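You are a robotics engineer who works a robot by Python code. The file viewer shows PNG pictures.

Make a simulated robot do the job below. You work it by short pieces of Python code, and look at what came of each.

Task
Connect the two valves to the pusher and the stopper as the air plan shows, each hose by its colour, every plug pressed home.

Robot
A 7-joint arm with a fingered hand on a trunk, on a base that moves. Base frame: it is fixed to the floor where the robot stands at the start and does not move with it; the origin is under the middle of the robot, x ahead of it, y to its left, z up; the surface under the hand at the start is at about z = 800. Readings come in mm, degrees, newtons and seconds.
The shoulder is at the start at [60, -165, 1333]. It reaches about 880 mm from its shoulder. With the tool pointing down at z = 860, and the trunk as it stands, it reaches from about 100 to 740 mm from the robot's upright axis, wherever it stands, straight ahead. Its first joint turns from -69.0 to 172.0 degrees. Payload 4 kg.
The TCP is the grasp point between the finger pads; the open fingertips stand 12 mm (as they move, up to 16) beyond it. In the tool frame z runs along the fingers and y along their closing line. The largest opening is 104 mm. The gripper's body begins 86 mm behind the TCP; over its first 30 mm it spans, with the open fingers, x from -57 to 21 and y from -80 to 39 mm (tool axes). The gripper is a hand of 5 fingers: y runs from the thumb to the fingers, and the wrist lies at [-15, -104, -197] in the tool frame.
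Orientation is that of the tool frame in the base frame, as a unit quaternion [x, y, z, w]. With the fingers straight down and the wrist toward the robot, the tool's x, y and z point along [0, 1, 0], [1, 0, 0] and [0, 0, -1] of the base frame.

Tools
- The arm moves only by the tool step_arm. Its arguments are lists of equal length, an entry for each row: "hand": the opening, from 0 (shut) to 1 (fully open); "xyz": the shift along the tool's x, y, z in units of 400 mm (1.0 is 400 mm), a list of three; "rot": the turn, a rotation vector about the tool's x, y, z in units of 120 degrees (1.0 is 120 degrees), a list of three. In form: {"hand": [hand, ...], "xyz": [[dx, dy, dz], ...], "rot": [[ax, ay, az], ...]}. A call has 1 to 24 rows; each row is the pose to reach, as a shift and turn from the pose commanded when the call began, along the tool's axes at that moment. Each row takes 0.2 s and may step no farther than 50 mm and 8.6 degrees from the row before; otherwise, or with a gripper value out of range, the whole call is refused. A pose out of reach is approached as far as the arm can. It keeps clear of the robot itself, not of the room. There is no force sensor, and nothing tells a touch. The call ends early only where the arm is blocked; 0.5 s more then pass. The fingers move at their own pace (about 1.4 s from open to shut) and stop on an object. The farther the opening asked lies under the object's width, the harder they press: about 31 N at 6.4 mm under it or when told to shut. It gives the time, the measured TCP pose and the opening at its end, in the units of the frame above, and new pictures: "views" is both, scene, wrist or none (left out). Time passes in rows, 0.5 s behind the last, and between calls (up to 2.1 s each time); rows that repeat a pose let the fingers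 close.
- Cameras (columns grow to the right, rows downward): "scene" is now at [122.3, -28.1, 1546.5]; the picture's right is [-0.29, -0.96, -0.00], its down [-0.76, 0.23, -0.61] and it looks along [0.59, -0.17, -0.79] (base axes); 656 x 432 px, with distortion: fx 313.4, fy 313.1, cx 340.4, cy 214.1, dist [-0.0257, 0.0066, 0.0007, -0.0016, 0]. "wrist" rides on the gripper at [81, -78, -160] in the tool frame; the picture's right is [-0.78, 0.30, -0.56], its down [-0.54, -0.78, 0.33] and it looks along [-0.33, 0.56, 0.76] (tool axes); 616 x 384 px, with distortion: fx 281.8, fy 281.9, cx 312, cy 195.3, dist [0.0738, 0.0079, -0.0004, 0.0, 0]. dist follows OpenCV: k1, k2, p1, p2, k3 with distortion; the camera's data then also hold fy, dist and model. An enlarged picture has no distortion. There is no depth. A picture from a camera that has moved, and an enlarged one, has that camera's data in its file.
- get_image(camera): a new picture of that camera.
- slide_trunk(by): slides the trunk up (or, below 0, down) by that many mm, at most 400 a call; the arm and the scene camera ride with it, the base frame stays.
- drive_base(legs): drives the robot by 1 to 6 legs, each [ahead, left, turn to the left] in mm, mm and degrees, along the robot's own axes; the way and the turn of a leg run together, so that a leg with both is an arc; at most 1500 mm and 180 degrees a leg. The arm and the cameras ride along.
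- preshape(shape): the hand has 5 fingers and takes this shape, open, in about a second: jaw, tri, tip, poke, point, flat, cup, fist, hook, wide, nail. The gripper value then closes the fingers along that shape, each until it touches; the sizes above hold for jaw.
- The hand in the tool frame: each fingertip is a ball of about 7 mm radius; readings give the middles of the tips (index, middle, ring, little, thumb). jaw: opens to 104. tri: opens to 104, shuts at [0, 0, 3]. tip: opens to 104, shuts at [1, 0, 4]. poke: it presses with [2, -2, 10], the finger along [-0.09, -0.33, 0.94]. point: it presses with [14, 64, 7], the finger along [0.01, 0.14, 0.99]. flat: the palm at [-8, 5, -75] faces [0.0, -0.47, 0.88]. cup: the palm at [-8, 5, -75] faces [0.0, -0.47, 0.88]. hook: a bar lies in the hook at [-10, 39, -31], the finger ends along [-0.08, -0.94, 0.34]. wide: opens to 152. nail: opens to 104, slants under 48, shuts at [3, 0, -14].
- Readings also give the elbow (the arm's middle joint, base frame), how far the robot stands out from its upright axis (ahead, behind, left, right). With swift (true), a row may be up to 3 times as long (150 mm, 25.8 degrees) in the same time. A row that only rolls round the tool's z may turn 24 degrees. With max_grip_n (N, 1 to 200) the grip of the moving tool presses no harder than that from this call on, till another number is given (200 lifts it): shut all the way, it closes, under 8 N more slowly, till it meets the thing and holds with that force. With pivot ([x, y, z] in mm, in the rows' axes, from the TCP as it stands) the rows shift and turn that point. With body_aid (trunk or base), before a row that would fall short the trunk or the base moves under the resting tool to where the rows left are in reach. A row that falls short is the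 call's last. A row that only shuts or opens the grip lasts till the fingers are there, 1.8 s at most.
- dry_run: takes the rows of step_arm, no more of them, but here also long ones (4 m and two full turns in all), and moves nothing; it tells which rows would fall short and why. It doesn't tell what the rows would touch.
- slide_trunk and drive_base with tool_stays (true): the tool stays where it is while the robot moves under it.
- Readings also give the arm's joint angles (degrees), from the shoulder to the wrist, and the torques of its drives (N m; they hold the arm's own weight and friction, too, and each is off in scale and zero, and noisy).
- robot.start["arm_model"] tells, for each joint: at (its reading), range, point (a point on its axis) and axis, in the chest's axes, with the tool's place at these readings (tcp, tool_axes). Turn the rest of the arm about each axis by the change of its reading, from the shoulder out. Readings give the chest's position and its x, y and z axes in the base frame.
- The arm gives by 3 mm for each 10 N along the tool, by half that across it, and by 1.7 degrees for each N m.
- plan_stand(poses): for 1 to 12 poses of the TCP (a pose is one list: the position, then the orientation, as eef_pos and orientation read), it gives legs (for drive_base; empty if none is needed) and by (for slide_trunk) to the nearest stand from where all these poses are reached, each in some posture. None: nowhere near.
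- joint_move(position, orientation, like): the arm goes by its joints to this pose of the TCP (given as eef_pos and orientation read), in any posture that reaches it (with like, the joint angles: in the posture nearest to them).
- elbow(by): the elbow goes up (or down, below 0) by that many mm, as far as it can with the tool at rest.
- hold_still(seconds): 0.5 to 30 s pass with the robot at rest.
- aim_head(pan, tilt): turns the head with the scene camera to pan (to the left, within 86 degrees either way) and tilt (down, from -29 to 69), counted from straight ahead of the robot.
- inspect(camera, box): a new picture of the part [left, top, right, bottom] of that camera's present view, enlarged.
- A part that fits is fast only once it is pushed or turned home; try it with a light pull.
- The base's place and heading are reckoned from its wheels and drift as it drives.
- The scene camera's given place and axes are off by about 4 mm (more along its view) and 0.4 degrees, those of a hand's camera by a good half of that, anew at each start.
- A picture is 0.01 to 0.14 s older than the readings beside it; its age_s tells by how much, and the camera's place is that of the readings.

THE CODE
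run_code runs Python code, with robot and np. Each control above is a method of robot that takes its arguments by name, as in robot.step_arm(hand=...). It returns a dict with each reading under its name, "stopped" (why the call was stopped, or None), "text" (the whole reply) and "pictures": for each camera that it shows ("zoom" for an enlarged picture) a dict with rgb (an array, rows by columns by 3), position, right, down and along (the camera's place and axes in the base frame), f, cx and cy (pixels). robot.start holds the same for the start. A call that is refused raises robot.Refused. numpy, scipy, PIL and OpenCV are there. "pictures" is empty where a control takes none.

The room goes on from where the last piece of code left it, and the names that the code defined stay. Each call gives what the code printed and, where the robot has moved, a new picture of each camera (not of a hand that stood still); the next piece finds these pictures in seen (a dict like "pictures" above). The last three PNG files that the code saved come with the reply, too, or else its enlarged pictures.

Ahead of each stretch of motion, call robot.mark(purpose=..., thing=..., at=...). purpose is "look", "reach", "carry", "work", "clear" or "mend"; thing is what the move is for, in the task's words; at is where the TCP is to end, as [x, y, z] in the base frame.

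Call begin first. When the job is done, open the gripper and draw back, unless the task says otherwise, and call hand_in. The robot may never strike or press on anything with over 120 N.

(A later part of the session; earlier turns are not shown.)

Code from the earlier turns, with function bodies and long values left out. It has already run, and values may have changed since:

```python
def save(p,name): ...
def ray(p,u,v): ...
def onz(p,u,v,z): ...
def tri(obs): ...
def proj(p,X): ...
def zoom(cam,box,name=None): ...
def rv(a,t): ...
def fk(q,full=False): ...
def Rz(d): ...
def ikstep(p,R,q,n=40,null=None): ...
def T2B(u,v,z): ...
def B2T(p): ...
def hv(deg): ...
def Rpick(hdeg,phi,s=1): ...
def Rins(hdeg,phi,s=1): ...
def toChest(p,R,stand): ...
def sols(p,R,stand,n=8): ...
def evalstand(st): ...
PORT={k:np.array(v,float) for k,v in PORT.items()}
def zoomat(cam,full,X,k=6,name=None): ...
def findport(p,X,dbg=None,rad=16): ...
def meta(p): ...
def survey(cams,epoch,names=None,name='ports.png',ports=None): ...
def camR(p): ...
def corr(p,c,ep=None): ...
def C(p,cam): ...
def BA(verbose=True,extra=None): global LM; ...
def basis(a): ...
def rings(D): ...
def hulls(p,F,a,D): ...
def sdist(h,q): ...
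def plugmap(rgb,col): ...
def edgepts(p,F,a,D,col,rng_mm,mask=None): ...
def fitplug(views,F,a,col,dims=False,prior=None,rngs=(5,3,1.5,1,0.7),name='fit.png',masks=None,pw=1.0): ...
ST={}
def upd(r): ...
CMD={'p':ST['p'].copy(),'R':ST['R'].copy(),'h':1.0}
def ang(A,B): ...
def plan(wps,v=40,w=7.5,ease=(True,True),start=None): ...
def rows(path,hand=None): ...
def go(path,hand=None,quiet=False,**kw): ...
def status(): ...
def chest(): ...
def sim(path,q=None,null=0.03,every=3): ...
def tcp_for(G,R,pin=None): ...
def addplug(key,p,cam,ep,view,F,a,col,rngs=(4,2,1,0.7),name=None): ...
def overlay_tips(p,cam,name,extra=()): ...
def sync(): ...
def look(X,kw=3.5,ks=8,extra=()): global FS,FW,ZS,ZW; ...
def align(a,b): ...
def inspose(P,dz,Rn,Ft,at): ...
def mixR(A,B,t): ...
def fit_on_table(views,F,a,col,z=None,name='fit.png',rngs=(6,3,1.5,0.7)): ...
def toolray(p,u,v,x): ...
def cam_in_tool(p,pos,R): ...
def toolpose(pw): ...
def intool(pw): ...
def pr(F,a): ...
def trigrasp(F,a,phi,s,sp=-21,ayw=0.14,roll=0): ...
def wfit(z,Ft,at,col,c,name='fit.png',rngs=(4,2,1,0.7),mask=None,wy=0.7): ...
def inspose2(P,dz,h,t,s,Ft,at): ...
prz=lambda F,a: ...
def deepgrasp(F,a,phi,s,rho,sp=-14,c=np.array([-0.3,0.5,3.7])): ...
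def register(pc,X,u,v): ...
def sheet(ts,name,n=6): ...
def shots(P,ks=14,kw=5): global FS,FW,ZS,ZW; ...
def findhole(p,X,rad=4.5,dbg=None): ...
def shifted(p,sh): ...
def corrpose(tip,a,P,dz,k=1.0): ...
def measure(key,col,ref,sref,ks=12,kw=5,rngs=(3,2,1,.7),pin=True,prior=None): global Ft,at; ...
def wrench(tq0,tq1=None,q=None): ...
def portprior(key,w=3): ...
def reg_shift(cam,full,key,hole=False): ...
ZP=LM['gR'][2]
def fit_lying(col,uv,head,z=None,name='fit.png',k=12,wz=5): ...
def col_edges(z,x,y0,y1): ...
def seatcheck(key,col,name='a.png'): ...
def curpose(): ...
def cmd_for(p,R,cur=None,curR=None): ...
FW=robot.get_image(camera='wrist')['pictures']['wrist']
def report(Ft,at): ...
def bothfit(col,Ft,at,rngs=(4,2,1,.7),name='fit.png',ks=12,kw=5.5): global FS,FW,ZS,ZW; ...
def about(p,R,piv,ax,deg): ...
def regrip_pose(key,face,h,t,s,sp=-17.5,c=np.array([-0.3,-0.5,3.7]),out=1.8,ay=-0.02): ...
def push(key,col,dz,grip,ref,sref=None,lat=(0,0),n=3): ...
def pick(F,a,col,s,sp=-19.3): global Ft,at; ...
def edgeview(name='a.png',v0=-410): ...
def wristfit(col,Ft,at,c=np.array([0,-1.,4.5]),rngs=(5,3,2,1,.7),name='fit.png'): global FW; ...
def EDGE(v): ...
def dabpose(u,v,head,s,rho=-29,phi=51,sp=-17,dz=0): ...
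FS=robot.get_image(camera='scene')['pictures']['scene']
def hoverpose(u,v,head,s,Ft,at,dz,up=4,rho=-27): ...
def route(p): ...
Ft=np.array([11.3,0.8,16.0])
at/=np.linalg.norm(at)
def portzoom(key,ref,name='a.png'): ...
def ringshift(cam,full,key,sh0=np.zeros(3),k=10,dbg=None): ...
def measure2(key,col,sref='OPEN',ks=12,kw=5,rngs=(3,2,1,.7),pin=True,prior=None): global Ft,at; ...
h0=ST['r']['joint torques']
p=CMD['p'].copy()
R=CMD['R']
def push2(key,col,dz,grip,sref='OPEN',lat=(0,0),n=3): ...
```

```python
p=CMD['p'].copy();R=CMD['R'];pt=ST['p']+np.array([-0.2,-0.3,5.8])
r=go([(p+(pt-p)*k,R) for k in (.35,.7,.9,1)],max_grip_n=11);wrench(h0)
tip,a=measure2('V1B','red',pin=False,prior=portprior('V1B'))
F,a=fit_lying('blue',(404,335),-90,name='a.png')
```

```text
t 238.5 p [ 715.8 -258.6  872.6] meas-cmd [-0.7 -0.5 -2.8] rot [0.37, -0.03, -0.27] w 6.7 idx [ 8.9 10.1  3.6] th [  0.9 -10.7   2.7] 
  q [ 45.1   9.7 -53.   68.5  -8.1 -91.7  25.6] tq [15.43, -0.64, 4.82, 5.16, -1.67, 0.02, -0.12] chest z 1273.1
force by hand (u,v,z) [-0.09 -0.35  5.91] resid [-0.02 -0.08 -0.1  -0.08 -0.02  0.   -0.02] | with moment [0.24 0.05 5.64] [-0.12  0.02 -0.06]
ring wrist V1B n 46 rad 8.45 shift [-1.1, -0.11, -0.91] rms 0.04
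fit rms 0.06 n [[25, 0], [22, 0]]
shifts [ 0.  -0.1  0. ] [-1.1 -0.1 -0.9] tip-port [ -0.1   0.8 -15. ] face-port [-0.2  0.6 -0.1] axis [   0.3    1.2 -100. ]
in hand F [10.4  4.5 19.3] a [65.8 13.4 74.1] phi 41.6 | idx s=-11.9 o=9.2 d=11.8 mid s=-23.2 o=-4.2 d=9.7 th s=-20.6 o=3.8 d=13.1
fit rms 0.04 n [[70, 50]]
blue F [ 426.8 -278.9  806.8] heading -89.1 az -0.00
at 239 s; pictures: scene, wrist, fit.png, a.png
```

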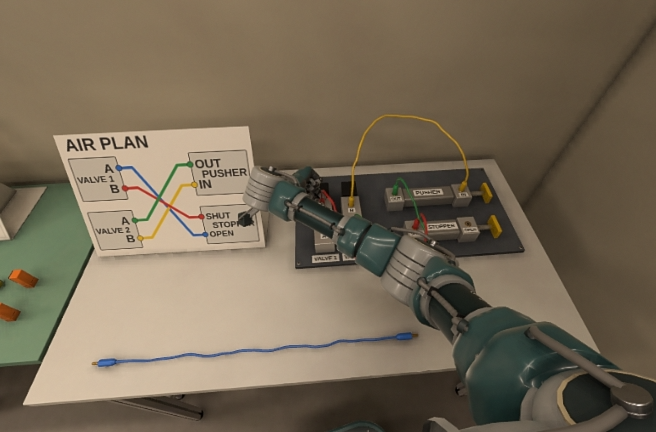

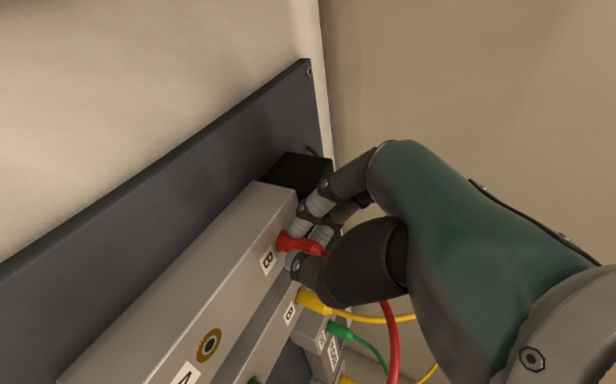

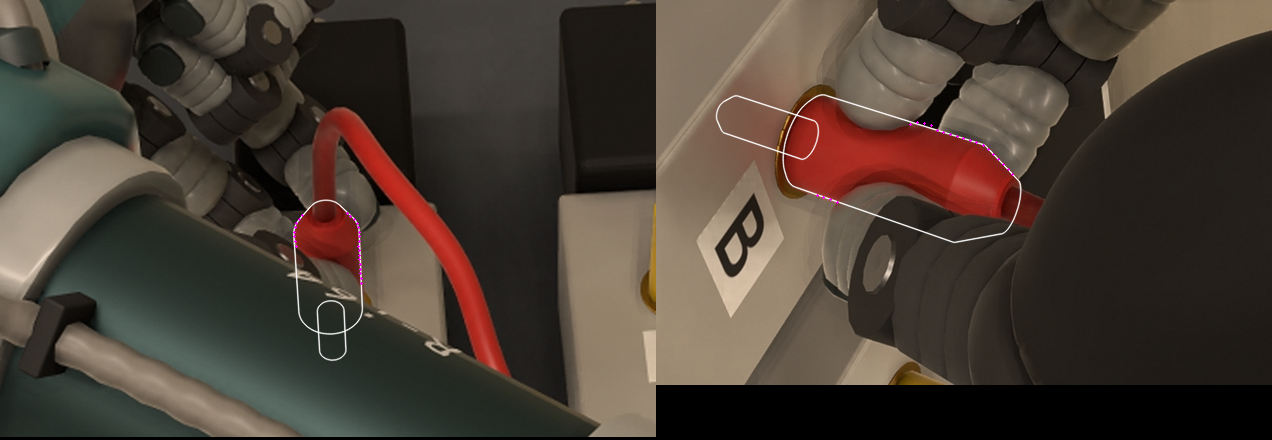

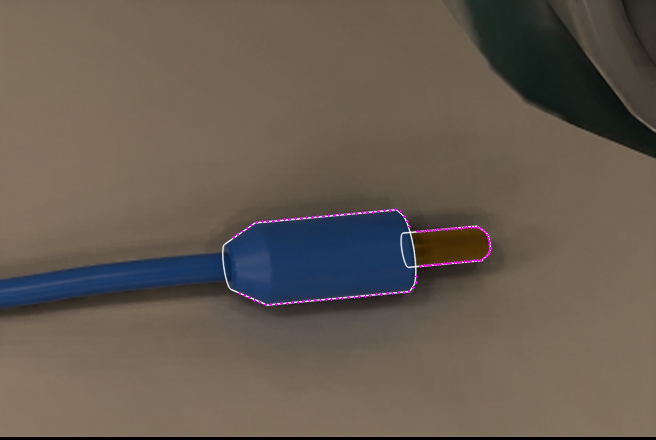

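```python
pg,Rg,Ft0,at0=trigrasp(F,a,81,-1,sp=-19.3,ayw=0)
R=CMD['R']
def route(p): return [(p+T2B(-6,24,34),R),(T2B(640,-85,945),mixR(R,Rg,.35)),(T2B(470,-215,915),mixR(R,Rg,.85)),(pg+T2B(4,6,45),Rg),(pg+[0,0,10],Rg)]
path=plan(route(ST['p']),v=45,w=8,start=(ST['p'],R));print(len(path))
d=robot.dry_run(**rows(path,0.23));print(d['text'][:100])
print(np.array([np.r_[B2T(pp),B2T(pp+RR@np.array([81,-78,-160.])),B2T(pp+RR@np.array([24,74,-129.]))] for pp,RR in path]))
```

```text
13
every row is in reach
fingertips at the last pose, as now bent (base frame): [[373.0, -342.0, 816.0]
[[ 751.9  -91.3  885.4  654.2   60.   961.6  815.7   25.3  956.4]
 [ 736.4  -78.6  909.1  639.3   71.6  988.2  800.5   35.9  983.1]
 [ 695.5  -80.5  925.3  600.1   65.5 1013.9  760.7   26.5 1009.1]
 [ 654.7  -84.6  939.2  560.8   56.4 1036.9  720.5   14.1 1032.1]
 [ 616.4 -103.2  940.7  523.5   32.7 1046.4  682.4  -12.5 1041.3]
 [ 582.  -129.4  934.8  489.9    1.7 1046.9  648.   -45.9 1041.4]
 [ 547.7 -155.6  928.7  456.   -29.7 1047.1  613.4  -79.8 1041. ]
 [ 513.3 -181.9  922.6  422.1  -61.6 1046.9  578.6 -114.  1040.2]
 [ 479.2 -208.3  915.1  388.1  -93.9 1044.9  543.9 -148.7 1037.4]
 [ 453.8 -232.5  890.6  362.7 -123.5 1025.   517.7 -180.2 1016.6]
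 [ 434.4 -253.6  857.8  343.2 -149.2  995.7  497.5 -207.6  986.6]
 [ 428.1 -261.5  831.1  336.8 -158.1  969.7  491.  -216.7  960.4]
 [ 426.7 -263.4  821.   335.5 -160.   959.6  489.7 -218.7  950.3]]
at 239 s; pictures: scene, wrist
```

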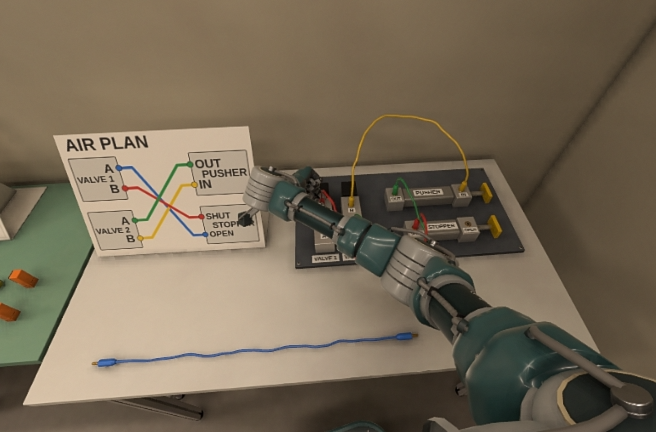

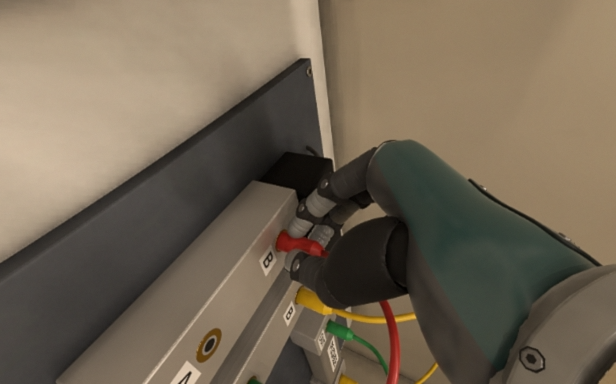

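```python
o,dd=ray(C(FS,'scene'),248,125);o=B2T(o);dd=B2T(dd);print('card top corner',o+dd*(52-o[1])/dd[1])
def route(p): return [(p+T2B(-6,22,32),mixR(R,Rg,.08)),(T2B(640,-85,945),mixR(R,Rg,.45)),(T2B(470,-215,915),mixR(R,Rg,.88)),(pg+T2B(4,6,45),Rg),(pg+[0,0,10],Rg)]
robot.mark(purpose='clear',thing='red plug in valve 1 port B',at=(ST['p']+T2B(-6,22,32)).tolist())
p1=CMD['p']+[0,0,-4]
r=go([(p1,R),(p1,R)],[0.0,0.24],quiet=True);sync();p=CMD['p'].copy()
robot.mark(purpose='reach',thing='blue hose, right plug',at=pg.tolist())
r=go(plan(route(p),v=45,w=8),0.23)
look(pg,4,10)
im=seatcheck('V1B','red',name='a.png')
tp,tR=toolpose(FW);print('pose from wrist',B2T(tp),'cmd',B2T(CMD['p']),'cur',B2T(curpose()))
Fw,aw=fitplug([C(ZW,'wrist')],F,a,'blue',prior=lambda F,a:[((F-13*a)[2]-ZP-0.9)*3,a[2]*30],name='w.png')
print(B2T(Fw),B2T(aw)*100,B2T(F))
```

```text
card top corner [ 850.4   52.  1047.7]
t 243.0 p [ 401.3 -319.2  893.9] meas-cmd [40.5 29.  72.9] rot [-3.04, 1.16, 1.04] w 23.2 idx [ 8.7 19.   4. ] th [  0.5 -19.3   3.2] 
  q [ -7.7  46.3 -39.5 143.9 -14.1 -95.9  59. ] tq [2.56, 4.17, 2.86, 4.35, -0.58, 0.17, -0.03] chest z 1273.5
fit rms 0.13 n [[59, 0]]
V1B face-port [-0.   0.6 -3.2] [-11.2  -0.1 -99.4]
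pose from wrist [ 459.  -226.8  896.6] cmd [ 426.7 -263.4  821. ] cur [ 459.6 -226.6  895.2]
fit rms 0.04 n [[69, 37]]
[ 426.3 -278.   807.7] [   1.6 -100.    -0. ] [ 426.8 -278.9  806.8]
at 243 s; pictures: scene, wrist, s.png, a.png, w.png
```

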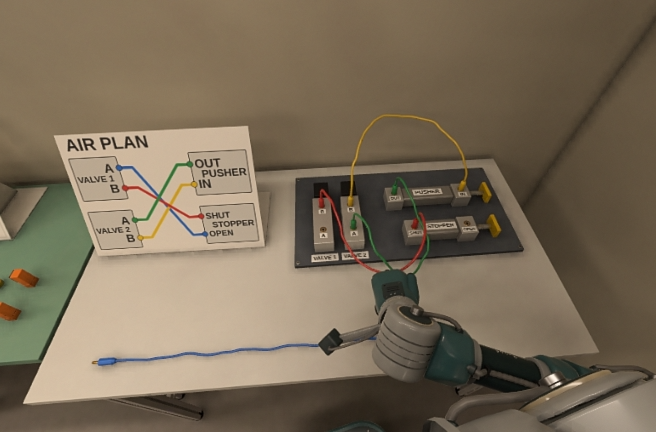

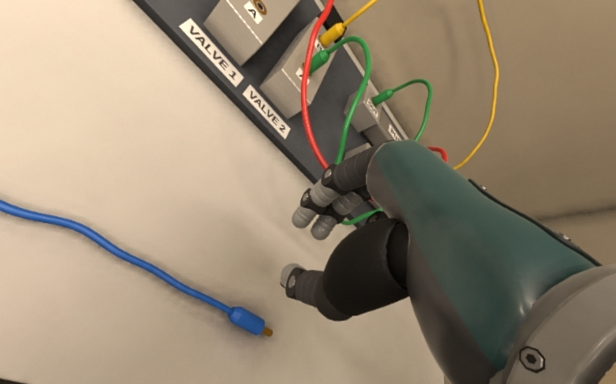

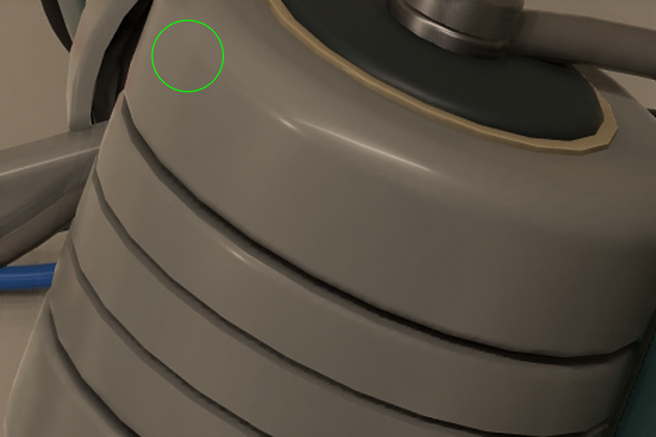

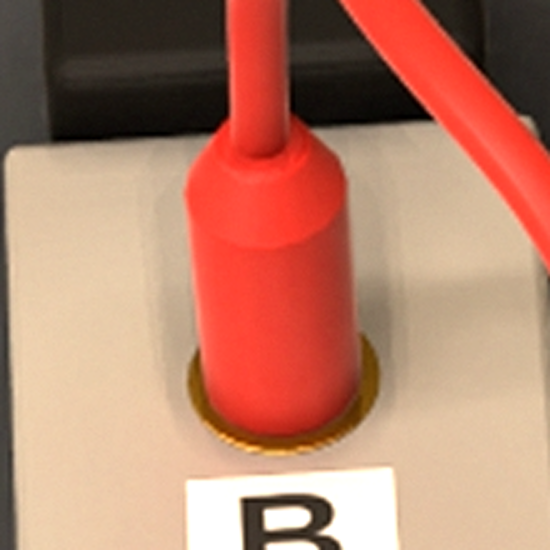

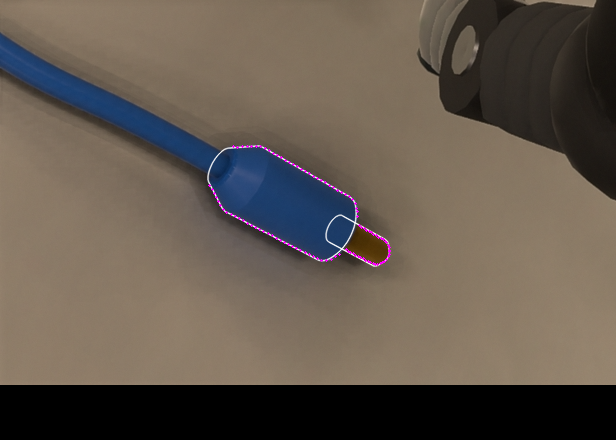

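```python
print(ST['r']['text']);sync()
path=plan([(pg+T2B(3,4,40),Rg),(pg+[0,0,10],Rg)],v=36)
d=robot.dry_run(**rows(path,0.23));print(len(path),d['text'])
print([ (j['at'],j['range']) for j in robot.start['arm_model']['joints']] if isinstance(robot.start['arm_model'],dict) and 'joints' in robot.start['arm_model'] else robot.start['arm_model'])
```

```text
clock: 243.0
eef_pos: [401.3, -319.2, 893.9]
orientation: [0.764, 0.635, -0.058, 0.095]
width: 23.2
shape: tri
fingertips: [[8.7, 19.0, 4.0], [-8.9, 19.1, 3.5], [-24.4, -7.1, -55.2], [-35.9, -8.3, -61.8], [0.5, -19.3, 3.2]]
joint angles: [-7.7, 46.3, -39.5, 143.9, -14.1, -95.9, 59.0]
joint torques: [2.56, 4.17, 2.86, 4.35, -0.58, 0.17, -0.03]
elbow: [122.3, -534.8, 1029.8]
out of reach, approached as far as the arm can: row 10 (row 10: joint 4 at its end (1 is at the shoulder); short by 11.0 mm and 1.0 degrees)
joints allow a turn about the tool's z of: [80.0, 0.0]
trunk travel left (down, up): [-768.0, 142.0]
robot x, y, heading: [81.9, -131.2, 0.2]
stands out: [377.0, 240.0, 240.0, 482.0]
chest position: [79.8, -140.3, 1273.5]
chest axes: [[1.0, 0.002, -0.0008], [-0.002, 1.0, 0.0026], [0.0008, -0.0026, 1.0]]
head pan, tilt: [-16.9, 52.3]
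5 every row is in reach
fingertips at the last pose, as now bent (base frame): [[383.0, -344.0, 819.0], [379.0, -362.0, 821.0], [347.0, -362.0, 880.0], [344.0, -371.0, 888.0], [343.0, -345.0, 818.0]]
{'at': [47.55, 132.92, -72.67, 122.85, -60.86, 26.48, 160.63], 'range': [[-66.0, 170.0], [-23.0, 147.0], [-147.0, 147.0], [2.0, 144.0], [-164.0, 164.0], [-115.0, 115.0], [-172.0, 172.0]], 'point': [[60.1, -89.7, 0.3], [60.1, -159.7, 0.5], [8.8, -234.2, 47.7], [-96.4, -421.1, 152.8], [-7.5, -455.9, 110.7], [182.8, -488.6, 10.5], [216.0, -488.9, -33.4]], 'axis': [[0.0, -1.0, 0.004], [-0.675, -0.0029, -0.7378], [-0.5024, -0.7305, 0.4625], [0.4835, 0.2062, 0.8507], [0.8747, -0.1506, -0.4606], [0.2644, 0.9449, 0.1931], [0.6018, -0.0052, -0.7986]], 'slides': [False, False, False, False, False, False, False], 'tcp': [287.3, -475.0, -186.9], 'tool_axes': [[-0.0006, 1.0, -0.0069], [1.0, 0.0006, 0.0], [0.0, -0.0069, -1.0]]}
at 243 s; pictures: scene, wrist
```

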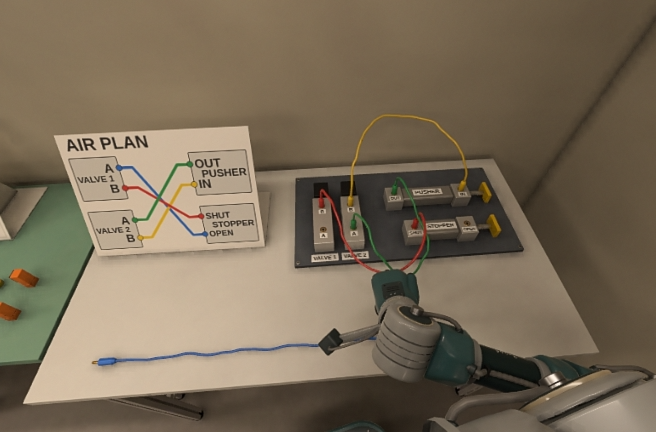

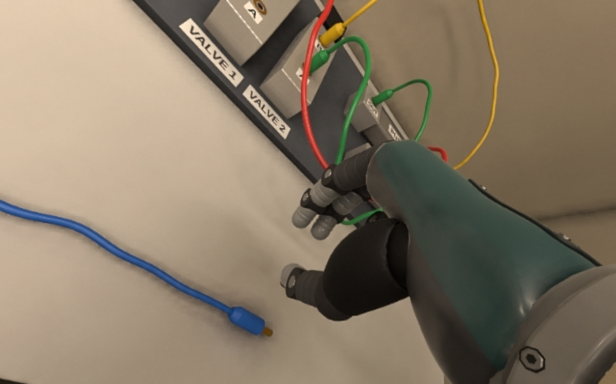

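```python
_go=go
def go(path,hand=None,quiet=False,**kw):
    r=_go(path,hand,quiet,**kw)
    if 'out of reach' in r['text']:
        print('!! SHORT',[l for l in r['text'].split('\n') if 'out of reach' in l]);sync()
    return r
path=plan([(pg+T2B(10,8,35),Rg),(pg+[0,0,9],Rg)],v=36)
r=go(path,0.23)
look(pg,4,10)
tp,tR=toolpose(FW);print('pose from wrist',B2T(tp),'cmd',B2T(CMD['p']),'cur',B2T(curpose()))
Fw,aw=fitplug([C(ZW,'wrist')],F,a,'blue',prior=lambda F,a:[((F-13*a)[2]-ZP-0.9)*3,a[2]*30],name='w.png')
print(B2T(Fw),B2T(aw)*100,B2T(F))
```

```text
t 244.4 p [ 361.9 -348.8  822.1] meas-cmd [ 1.1 -0.6  2.1] rot [-0.17, -0.03, 0.02] w 23.2 idx [ 8.7 19.   4. ] th [  0.5 -19.3   3.2] 
  q [-22.3  54.1 -39.2 136.1 -23.  -77.4  75. ] tq [0.62, 4.93, 2.8, 4.18, -0.69, 0.15, 0.05] chest z 1274.6
pose from wrist [ 427.2 -263.4  821.4] cmd [ 426.7 -263.4  820. ] cur [ 427.6 -263.6  821.8]
fit rms 0.04 n [[56, 18]]
[ 426.2 -277.4  807.6] [   1.1 -100.    -0.4] [ 426.8 -278.9  806.8]
at 244 s; pictures: scene, wrist, s.png, w.png
```

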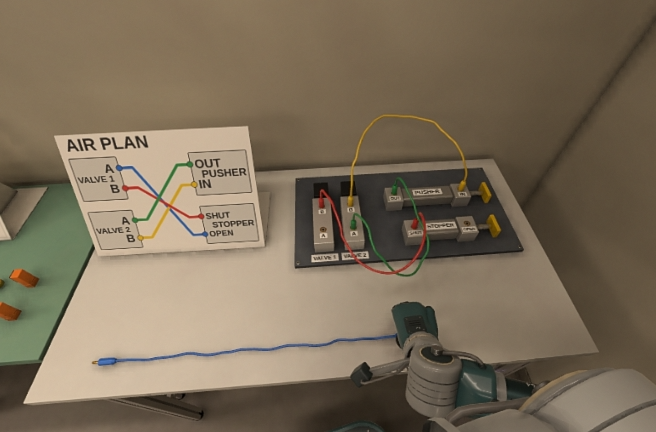

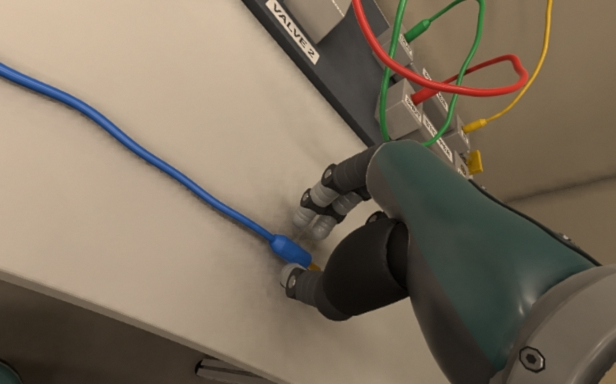

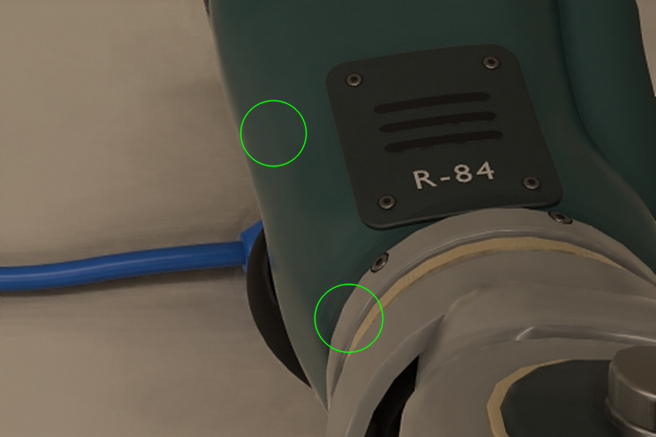

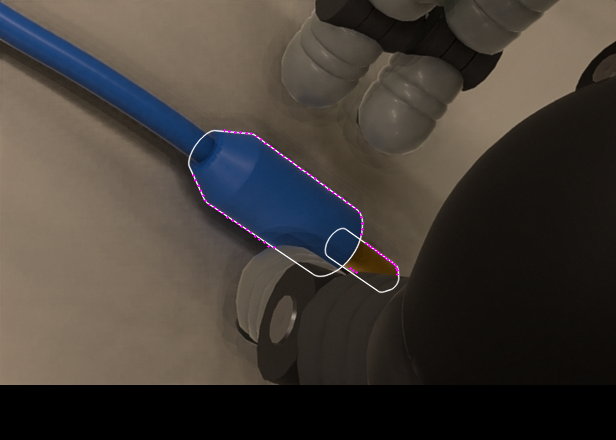

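```python
cs=C(FS,'scene')
for px in [(390,273),(410,265),(420,250),(423,228),(405,274),(420,268),(428,245)]:
    print(px,[B2T(onz(cs,*px,z))[:2].round().tolist() for z in (805,850,890,920)])
hq=ST['r']['joint torques']
Fp=Fw.copy()+T2B(0.3,-0.5,0);Fp[2]=807.5;ap=aw.copy();ap[2]=0
Rg=pick(Fp,ap,'blue',-1);wrench(hq)
Ft,at=wristfit('blue',Ft,at)
```

```text
(390, 273) [[575.0, -261.0], [552.0, -252.0], [532.0, -243.0], [517.0, -237.0]]
(410, 265) [[592.0, -314.0], [569.0, -301.0], [548.0, -289.0], [532.0, -281.0]]
(420, 250) [[633.0, -348.0], [607.0, -333.0], [583.0, -319.0], [566.0, -309.0]]
(423, 228) [[700.0, -372.0], [669.0, -355.0], [642.0, -340.0], [621.0, -329.0]]
(405, 274) [[569.0, -297.0], [547.0, -285.0], [528.0, -274.0], [513.0, -267.0]]
(420, 268) [[582.0, -336.0], [559.0, -322.0], [539.0, -309.0], [524.0, -300.0]]
(428, 245) [[646.0, -372.0], [619.0, -355.0], [595.0, -340.0], [577.0, -329.0]]
to go [ -1.1   1.2 -10.1]
t 246.9 p [ 361.2 -346.6  813.6] meas-cmd [1.2 0.2 3.2] rot [0.27, 0.03, -0.26] w 7.8 idx [ 9.1 10.8  4.2] th [ -0.8 -13.8   2.9] 
  q [-22.3  53.  -39.5 134.8 -23.7 -77.   75.3] tq [0.51, 5.31, 2.34, 3.53, -0.44, 0.06, 0.02] chest z 1274.1
[[9.1, 10.8, 4.2], [-9.7, 8.9, 3.9], [-0.8, -13.8, 2.9]]
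fit rms 0.04 n [[45, 0]]
F [-13.3  -3.8   6.5] a [-98.   -2.3  19.5] phi 78.7 | idx s=-22.7 o=-2.1 d=14.2 mid s=-4.3 o=1.9 d=12.7 th s=-12.7 o=1.1 d=10.4
force by hand (u,v,z) [ 0.03 -0.39 -1.87] resid [ 0.33  0.33 -0.18  0.06  0.05  0.01 -0.01] | with moment [ 0.45 -0.99 -1.39] [0.13 0.19 0.09]
fit rms 0.05 n [[45, 0]]
F [-13.2  -3.8   6.4] a [-98.   -2.1  19.9] phi 78.5 | idx s=-22.6 o=-2.3 d=14.3 mid s=-4.2 o=1.8 d=12.8 th s=-12.6 o=1.0 d=10.3
centre [ 423.5 -262.1  810.6] axis [ -0.8 -99.9  -4.8] tips [array([ 437.9, -254.6,  809.9]), array([ 435.9, -273.2,  812.9]), array([ 413.2, -264.4,  810.7])]
at 247 s; pictures: scene, wrist, a.png, fit.png
```

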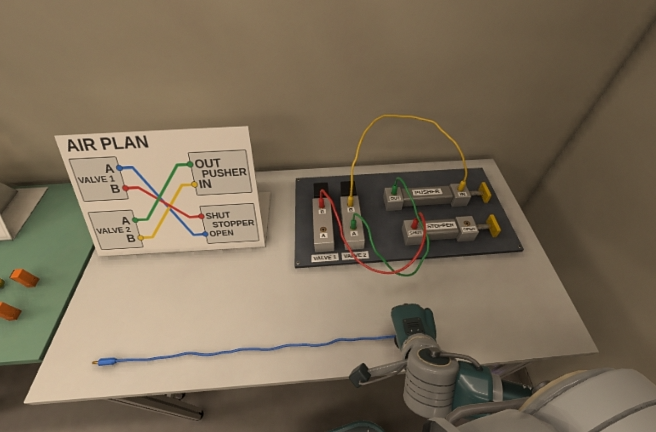

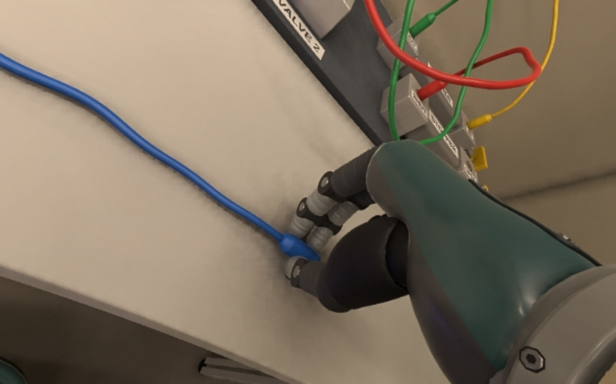

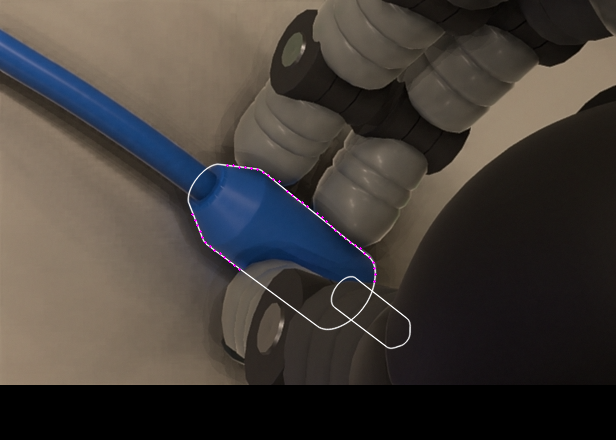

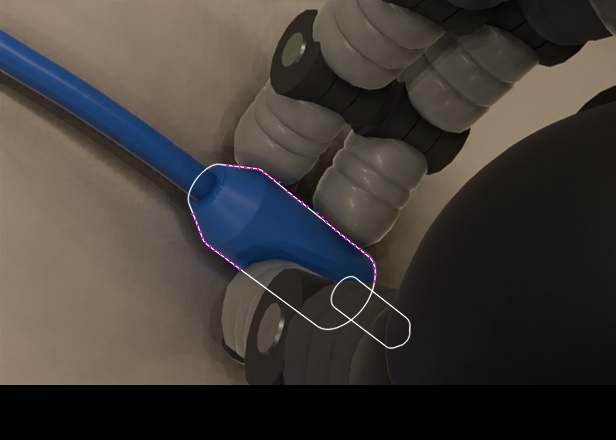

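```python
Fs=np.array([-14.6,-2.0,9.0]);as_=np.array([-.985,0.0,.16]);as_/=np.linalg.norm(as_)
VD=-482;HD=-70
ph,Rh=hoverpose(EDGE(VD)+3.0,VD,HD,-1,Fs,as_,6)
print(EDGE(VD),B2T(ph),ang(Rh,CMD['R']),B2T(Rh@as_)*100)
p=CMD['p'].copy();R=CMD['R']
wps=[(p+T2B(2,-4,19),R),(T2B(500,-375,838),mixR(R,Rh,.45)),(T2B(592,-440,845),mixR(R,Rh,.95)),(ph+T2B(-2,10,7),Rh),(ph,Rh)]
path=plan(wps,v=36,w=7);print(len(path))
d=robot.dry_run(**rows(path,0.0));print(d['text'][:200])
print(np.array([np.r_[B2T(pp),B2T(pp+RR@np.array([81,-78,-160.])),B2T(pp+RR@np.array([20,60,-60.]))] for pp,RR in path]))
if 'every row is in reach' in d['text']:
    robot.mark(purpose='carry',thing='blue hose, right plug (to the board edge for a firm grip)',at=ph.tolist())
    r=go(path,0.0,max_grip_n=5);print(ST['tips'][[0,1,4]].tolist())
    Ft,at=wristfit('blue',Fs,as_);edgeview('a.png',VD)
```

```text
607.347 [ 608.8 -481.2  833. ] 29.004932097441706 [ 31.1 -94.8   6.2]
11
every row is in reach
fingertips at the last pose, as now bent (base frame): [[505.0, -591.0, 833.0], [503.0, -609.0, 836.0], [459.0, -616.0, 887.0], [456.0, -625.0, 895.0], [482.0, -603.0, 825.0]]
[[ 427.  -264.9  822.2  336.2 -160.9  960.7  481.9 -235.1  883.1]
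 [ 438.9 -283.2  830.7  342.1 -181.2  966.6  491.5 -252.3  893.1]
 [ 457.8 -311.6  833.   351.1 -213.3  964.1  506.2 -278.8  897.7]
 [ 476.7 -340.   835.2  360.4 -245.8  961.1  520.8 -305.5  902.1]
 [ 495.6 -368.3  837.5  370.2 -278.6  957.7  535.2 -332.3  906.3]
 [ 521.3 -390.1  839.6  385.3 -306.2  952.4  555.3 -352.4  910.5]
 [ 549.2 -409.7  841.7  402.8 -332.6  946.   577.  -370.6  914.5]
 [ 577.  -429.4  843.9  421.2 -359.4  939.1  598.5 -389.1  918.1]
 [ 598.9 -454.5  842.7  437.  -389.7  931.3  615.9 -413.5  917.7]
 [ 607.2 -474.2  837.5  443.9 -410.7  924.4  623.2 -433.1  912.7]
 [ 608.8 -481.2  833.   445.5 -417.7  919.8  624.7 -440.   908.2]]
t 250.1 p [ 492.6 -599.   835.2] meas-cmd [0.3 0.8 2.2] rot [0.26, 0.23, -0.11] w 7.4 idx [ 8.1 10.2  4.8] th [ -0.8 -13.8   2.9] 
  q [-35.5  83.6 -20.8 100.1 -69.6 -33.9 140. ] tq [2.58, 9.24, 5.33, 0.97, -0.18, -1.26, -0.06] chest z 1272.9
[[8.1, 10.2, 4.8], [-9.2, 9.0, 4.9], [-0.8, -13.8, 2.9]]
fit rms 0.05 n [[47, 0]]
F [-12.3  -4.3   5.9] a [-97.6  -2.1  21.8] phi 77.4 | idx s=-20.5 o=-3.4 d=14.4 mid s=-3.6 o=0.3 d=13.2 th s=-11.7 o=0.4 d=9.8
centre [ 606.9 -479.6  831.3] axis [ 31.9 -94.8  -0.4] tips [array([ 618.5, -469.9,  834.6]), array([ 621.6, -486.7,  837.4]), array([ 599.5, -485.5,  827.2])]
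at 250 s; pictures: scene, wrist, fit.png, a.png
```

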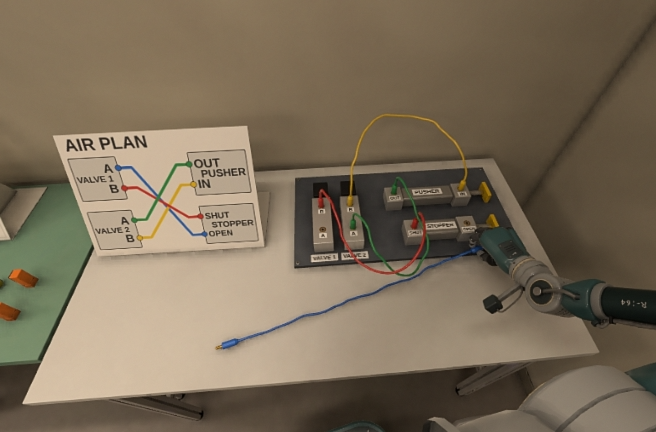

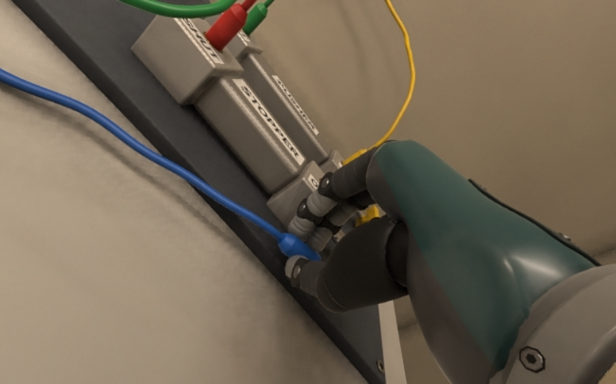

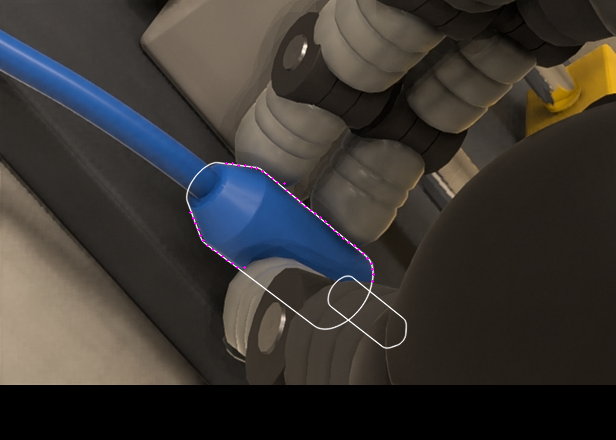

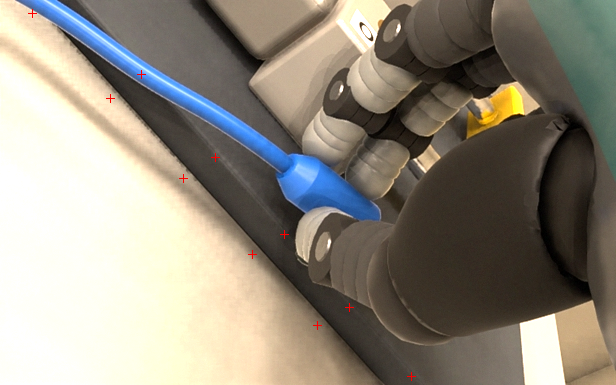

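```python
Ft,at=bothfit('blue',Fs,as_)
off=curpose()-CMD['p'];print('off',B2T(off))
pd,Rd,Ft1,at1=dabpose(EDGE(VD)+2.8,VD+0.5,-66,-1,dz=0.8)
p=CMD['p'].copy();R=CMD['R'];p2=p+T2B(-0.6,0,-7.2)
path=[(p2,R)]+plan([(pd-off,Rd)],v=20,w=8.0,ease=(False,True),start=(p2,R))
d=robot.dry_run(**rows(path,0.17));print(d['text'][:300])
```

```text
fit rms 0.11 n [[37, 0], [46, 0]]
in hand F [-14.4  -2.5   9.4] a [-98.4  -3.5  17.6] phi 79.8 | idx s=-23.3 o=0.5 d=11.9 mid s=-6.3 o=3.5 d=11.8 th s=-14.1 o=4.0 d=12.4
centre [ 611. -481.  829.] axis [ 29.  -95.7   2.8]
off [0.4 0.8 2.5]
every row is in reach
fingertips at the last pose, as now bent (base frame): [[503.0, -591.0, 819.0], [500.0, -606.0, 827.0], [452.0, -584.0, 876.0], [446.0, -591.0, 885.0], [481.0, -602.0, 813.0]]
at 250 s; pictures: scene, wrist, fit.png
```

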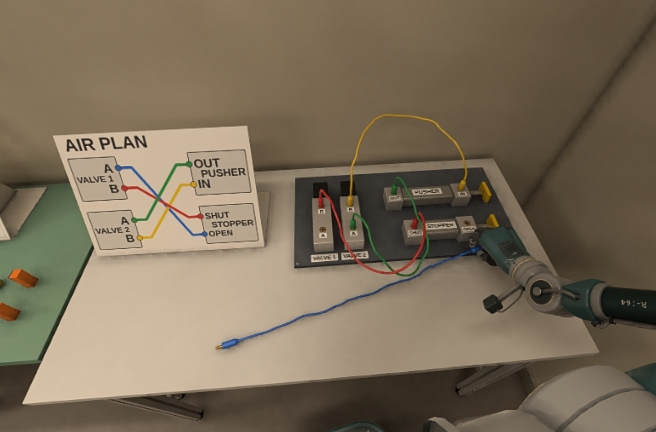

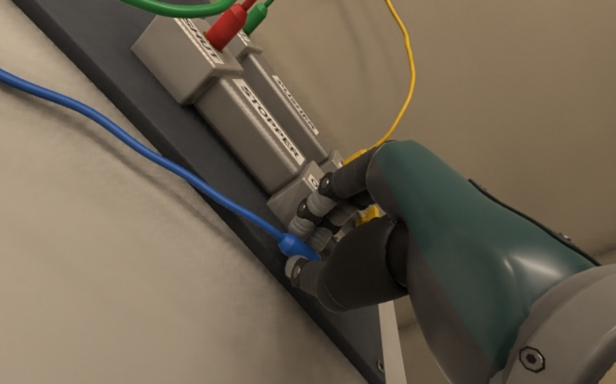

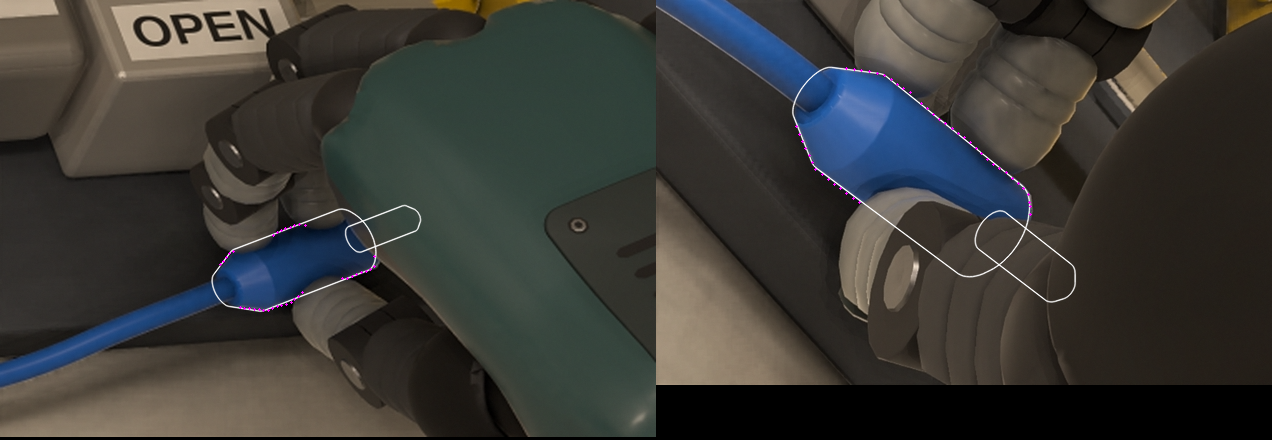

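```python
p=CMD['p'].copy();R=CMD['R']
p1=p+T2B(-0.4,0,-5);p2=p+T2B(-0.5,0,-7.7)
r=go([(p1,R),(p2,R),(p2,R)],[0,0,0.17],quiet=True,max_grip_n=5)
pd,Rd,Ft,at=dabpose(610.3,-480.7,-68,-1,dz=0.8,sp=-17.5)
path=plan([(pd-off*[.5,.5,.9],Rd)],v=20,w=8.0,ease=(False,True));print(len(path),ang(R,Rd))
r=go(path,0.17)
Ft,at=bothfit('blue',Ft,at,rngs=(6,4,2,1,.7))
Fw_,aw_=wristfit('blue',Ft,at,c=np.array([0,0.5,3.7]),name='a.png')
```

```text
5 24.97514957988042
t 253.4 p [ 491.2 -595.9  822.2] meas-cmd [ 0.2 -0.6  1.3] rot [0.06, 0.15, -0.42] w 16.9 idx [ 9.3 15.9  3.7] th [  0.  -17.2   3. ] 
  q [-25.9  66.4 -25.3 102.6 -57.9 -51.1  95.9] tq [2.42, 8.43, 4.66, 1.97, -0.49, -0.92, -0.03] chest z 1272.3
fit rms 0.04 n [[0, 0], [44, 0]]
in hand F [-12.8  -0.4  13. ] a [-81.1  -3.4  58.4] phi 54.2 | idx s=-23.9 o=-5.4 d=16.4 mid s=-9.7 o=4.3 d=16.3 th s=-15.6 o=0.6 d=17.4
centre [ 609.5 -479.1  821.3] axis [ 31.8 -94.8   3.2]
fit rms 0.06 n [[44, 0]]
F [-8.3  2.6 13. ] a [-67.8  16.   71.7] phi 43.4 | idx s=-16.5 o=-6.4 d=17.4 mid s=-4.5 o=5.8 d=15.2 th s=-15.9 o=0.8 d=17.5
centre [ 608.4 -476.1  821.3] axis [ 55.2 -83.3  -3.9] tips [array([ 622. , -465.4,  823.7]), array([ 622.2, -480. ,  832.8]), array([ 594.7, -483.7,  813.5])]
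at 253 s; pictures: scene, wrist, fit.png, a.png
```

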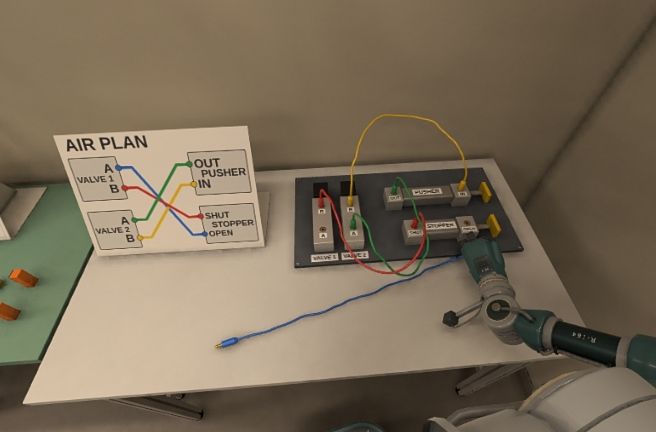

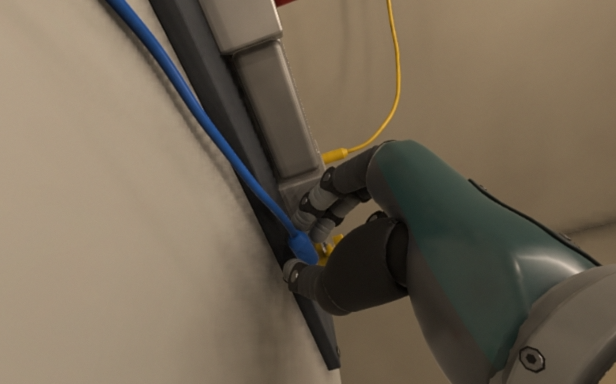

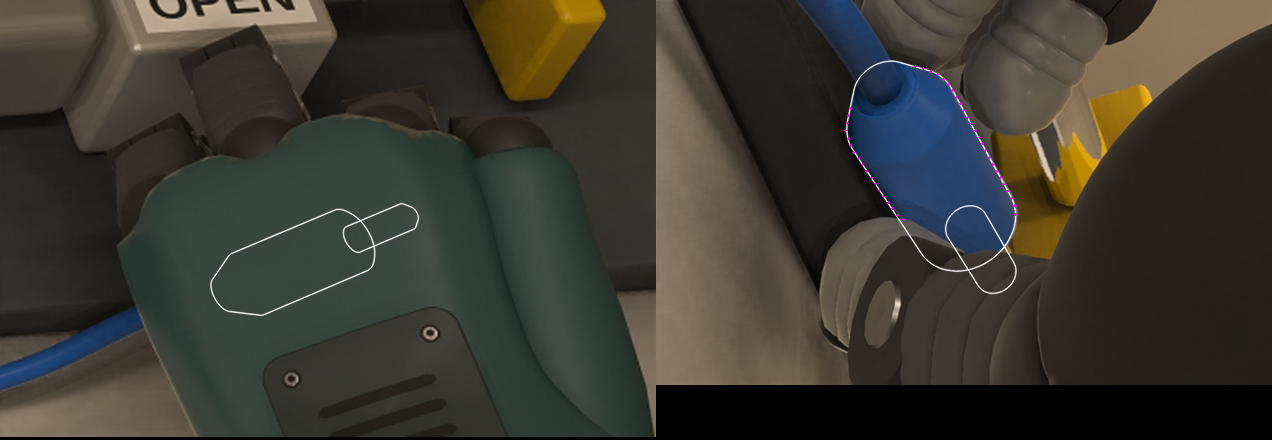

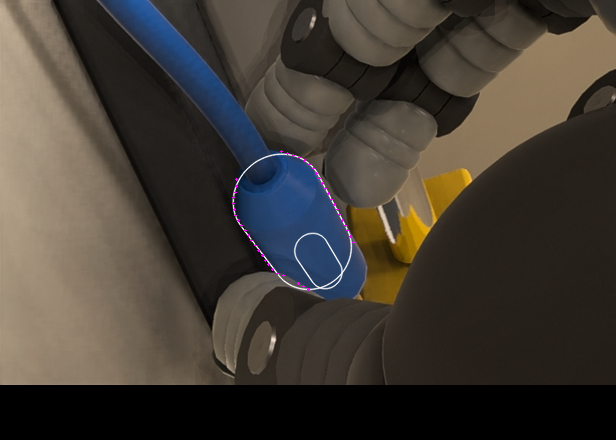

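```python
p=CMD['p'].copy();R=CMD['R']
robot.mark(purpose='reach',thing='blue hose, right plug (cradle grip)',at=p.tolist())
r=go([(p+T2B(-0.3,0.7,-0.4),R)],[0.0],max_grip_n=6);print(ST['tips'][[0,1,4]].tolist())
Ft,at=bothfit('blue',np.array([-13.4,-0.4,13.6]),np.array([-.79,0,.61]),rngs=(3,2,1,.7))
```

```text
t 254.4 p [ 492.2 -593.4  821.3] meas-cmd [1.3 1.2 0.8] rot [0.13, 0.23, -0.42] w 7.2 idx [ 9.  13.7  3.9] th [  0.1 -10.6   2.7] 
  q [-25.8  66.2 -25.4 102.6 -58.  -51.   95.8] tq [1.59, 8.99, 5.31, 2.45, -0.5, -0.93, 0.1] chest z 1272.2
[[9.0, 13.7, 3.9], [-8.9, 12.3, 4.5], [0.1, -10.6, 2.7]]
fit rms 0.04 n [[0, 0], [32, 0]]
in hand F [-12.7  -4.6   9.7] a [-81.  -14.2  56.9] phi 54.9 | idx s=-23.5 o=-7.7 d=17.0 mid s=-8.5 o=2.1 d=16.0 th s=-13.5 o=-1.6 d=8.1
centre [ 606.4 -477.3  821.3] axis [ 22.2 -97.5  -1.2]
at 254 s; pictures: scene, wrist, fit.png
```

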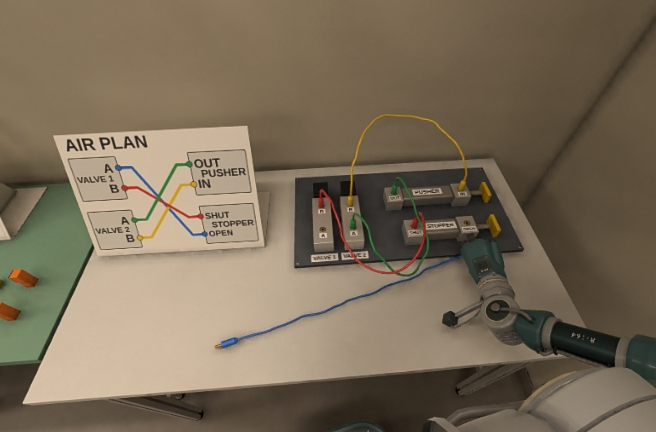

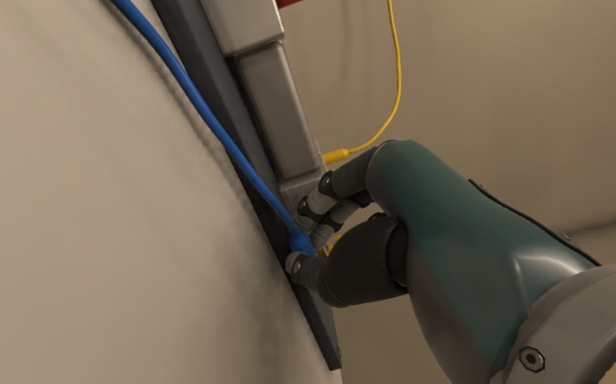

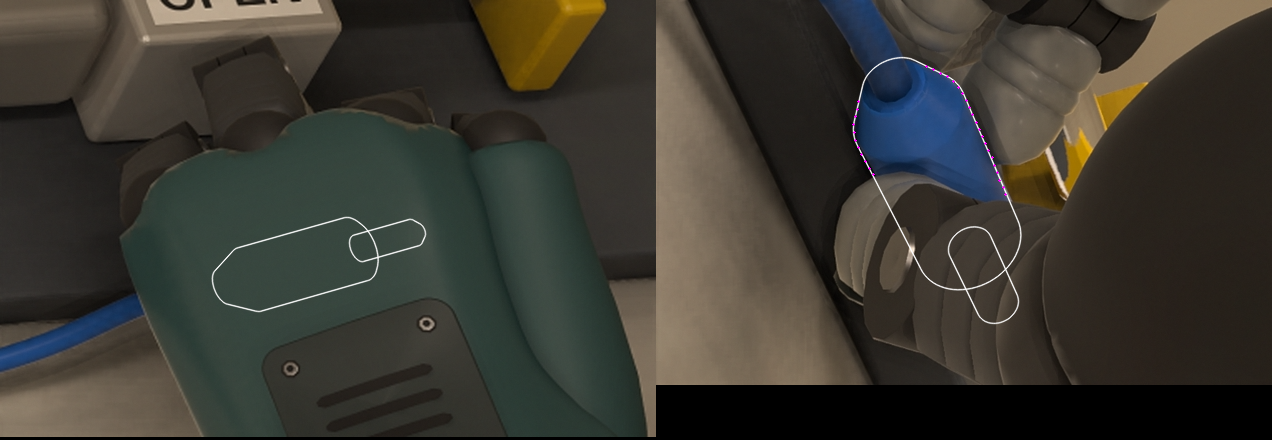

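```python
Ft=np.array([-14.0,0.6,16.0]);at=np.array([-.77,-.02,.63]);at/=np.linalg.norm(at)
pi_,Ri=inspose2(PORT['OPEN'],10,85,50.5,-1,Ft,at)
p=CMD['p'].copy();R=CMD['R'];print(B2T(pi_),ang(R,Ri))
wps=[(p+T2B(-3,0,22),R),(T2B(610,-476,883),mixR(R,Ri,.3)),(T2B(648,-473,916),mixR(R,Ri,.75)),(pi_+[0,0,10],Ri),(pi_,Ri)]
path=plan(wps,v=30,w=7.8);print(len(path))
d=robot.dry_run(**rows(path,0.0));print(d['text'][:400])
print(np.array([B2T(pp+RR@(Ft+15*at)) for pp,RR in path]))
if 'every row is in reach' in d['text']:
    robot.mark(purpose='carry',thing='blue plug to stopper OPEN',at=pi_.tolist())
    r=go(path,0.0,max_grip_n=7);print(ST['tips'][[0,1,4]].tolist())
    tip,a=measure('OPEN','blue','V1A','OPEN',rngs=(6,4,2,1,.7));report(Ft,at)
```

```text
[ 672.5 -472.3  898. ] 89.03816015853775
15
every row is in reach
fingertips at the last pose, as now bent (base frame): [[572.0, -601.0, 903.0], [568.0, -611.0, 889.0], [532.0, -661.0, 916.0], [528.0, -672.0, 911.0], [548.0, -600.0, 897.0]]
[[ 620.3 -508.9  827.6]
 [ 619.4 -508.7  842.2]
 [ 621.  -507.6  848.9]
 [ 622.4 -506.1  855.6]
 [ 623.6 -504.   862.6]
 [ 628.5 -501.2  865.9]
 [ 634.5 -497.7  868.5]
 [ 640.1 -494.   871.5]
 [ 645.8 -489.8  875. ]
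 [ 651.2 -485.4  878.9]
 [ 656.9 -480.9  880.3]
 [ 663.3 -476.5  876.7]
 [ 669.7 -472.   873.7]
 [ 673.6 -469.1  868.8]
 [ 673.8 -469.   862. ]]
t 260.4 p [ 558.3 -605.7  899.3] meas-cmd [ 1.9 -1.   1.3] rot [0.1, 0.26, -0.11] w 9.1 idx [ 7.8 12.6  4.5] th [ -1.7 -10.8   2.7] 
  q [-11.7  60.2   6.8  70.6 126.4 -46.9 -19.6] tq [4.51, 11.51, 6.35, 2.04, 0.54, 0.34, -0.11] chest z 1272.7
[[7.8, 12.6, 4.5], [-8.9, 10.5, 4.2], [-1.7, -10.8, 2.7]]
reg off [1.7 0.6 2.6]
fit rms 0.09 n [[40, 15], [30, 0]]
shifts [-0.1  0.  -0.1] [0. 0. 0.] tip-port [-0.1 -2.8  9.2] face-port [ 0.5 -1.9 24. ] axis [ -3.7  -6.  -99.7] in hand [-14.8   1.   15.8] [-80.8  -4.8  58.7]
in hand F [-14.8   1.   15.8] a [-80.8  -4.8  58.7] phi 54.0 | idx s=-25.5 o=-4.1 d=11.2 mid s=-12.1 o=5.9 d=10.8 th s=-17.8 o=2.9 d=13.0
at 260 s; pictures: scene, wrist, fit.png
```

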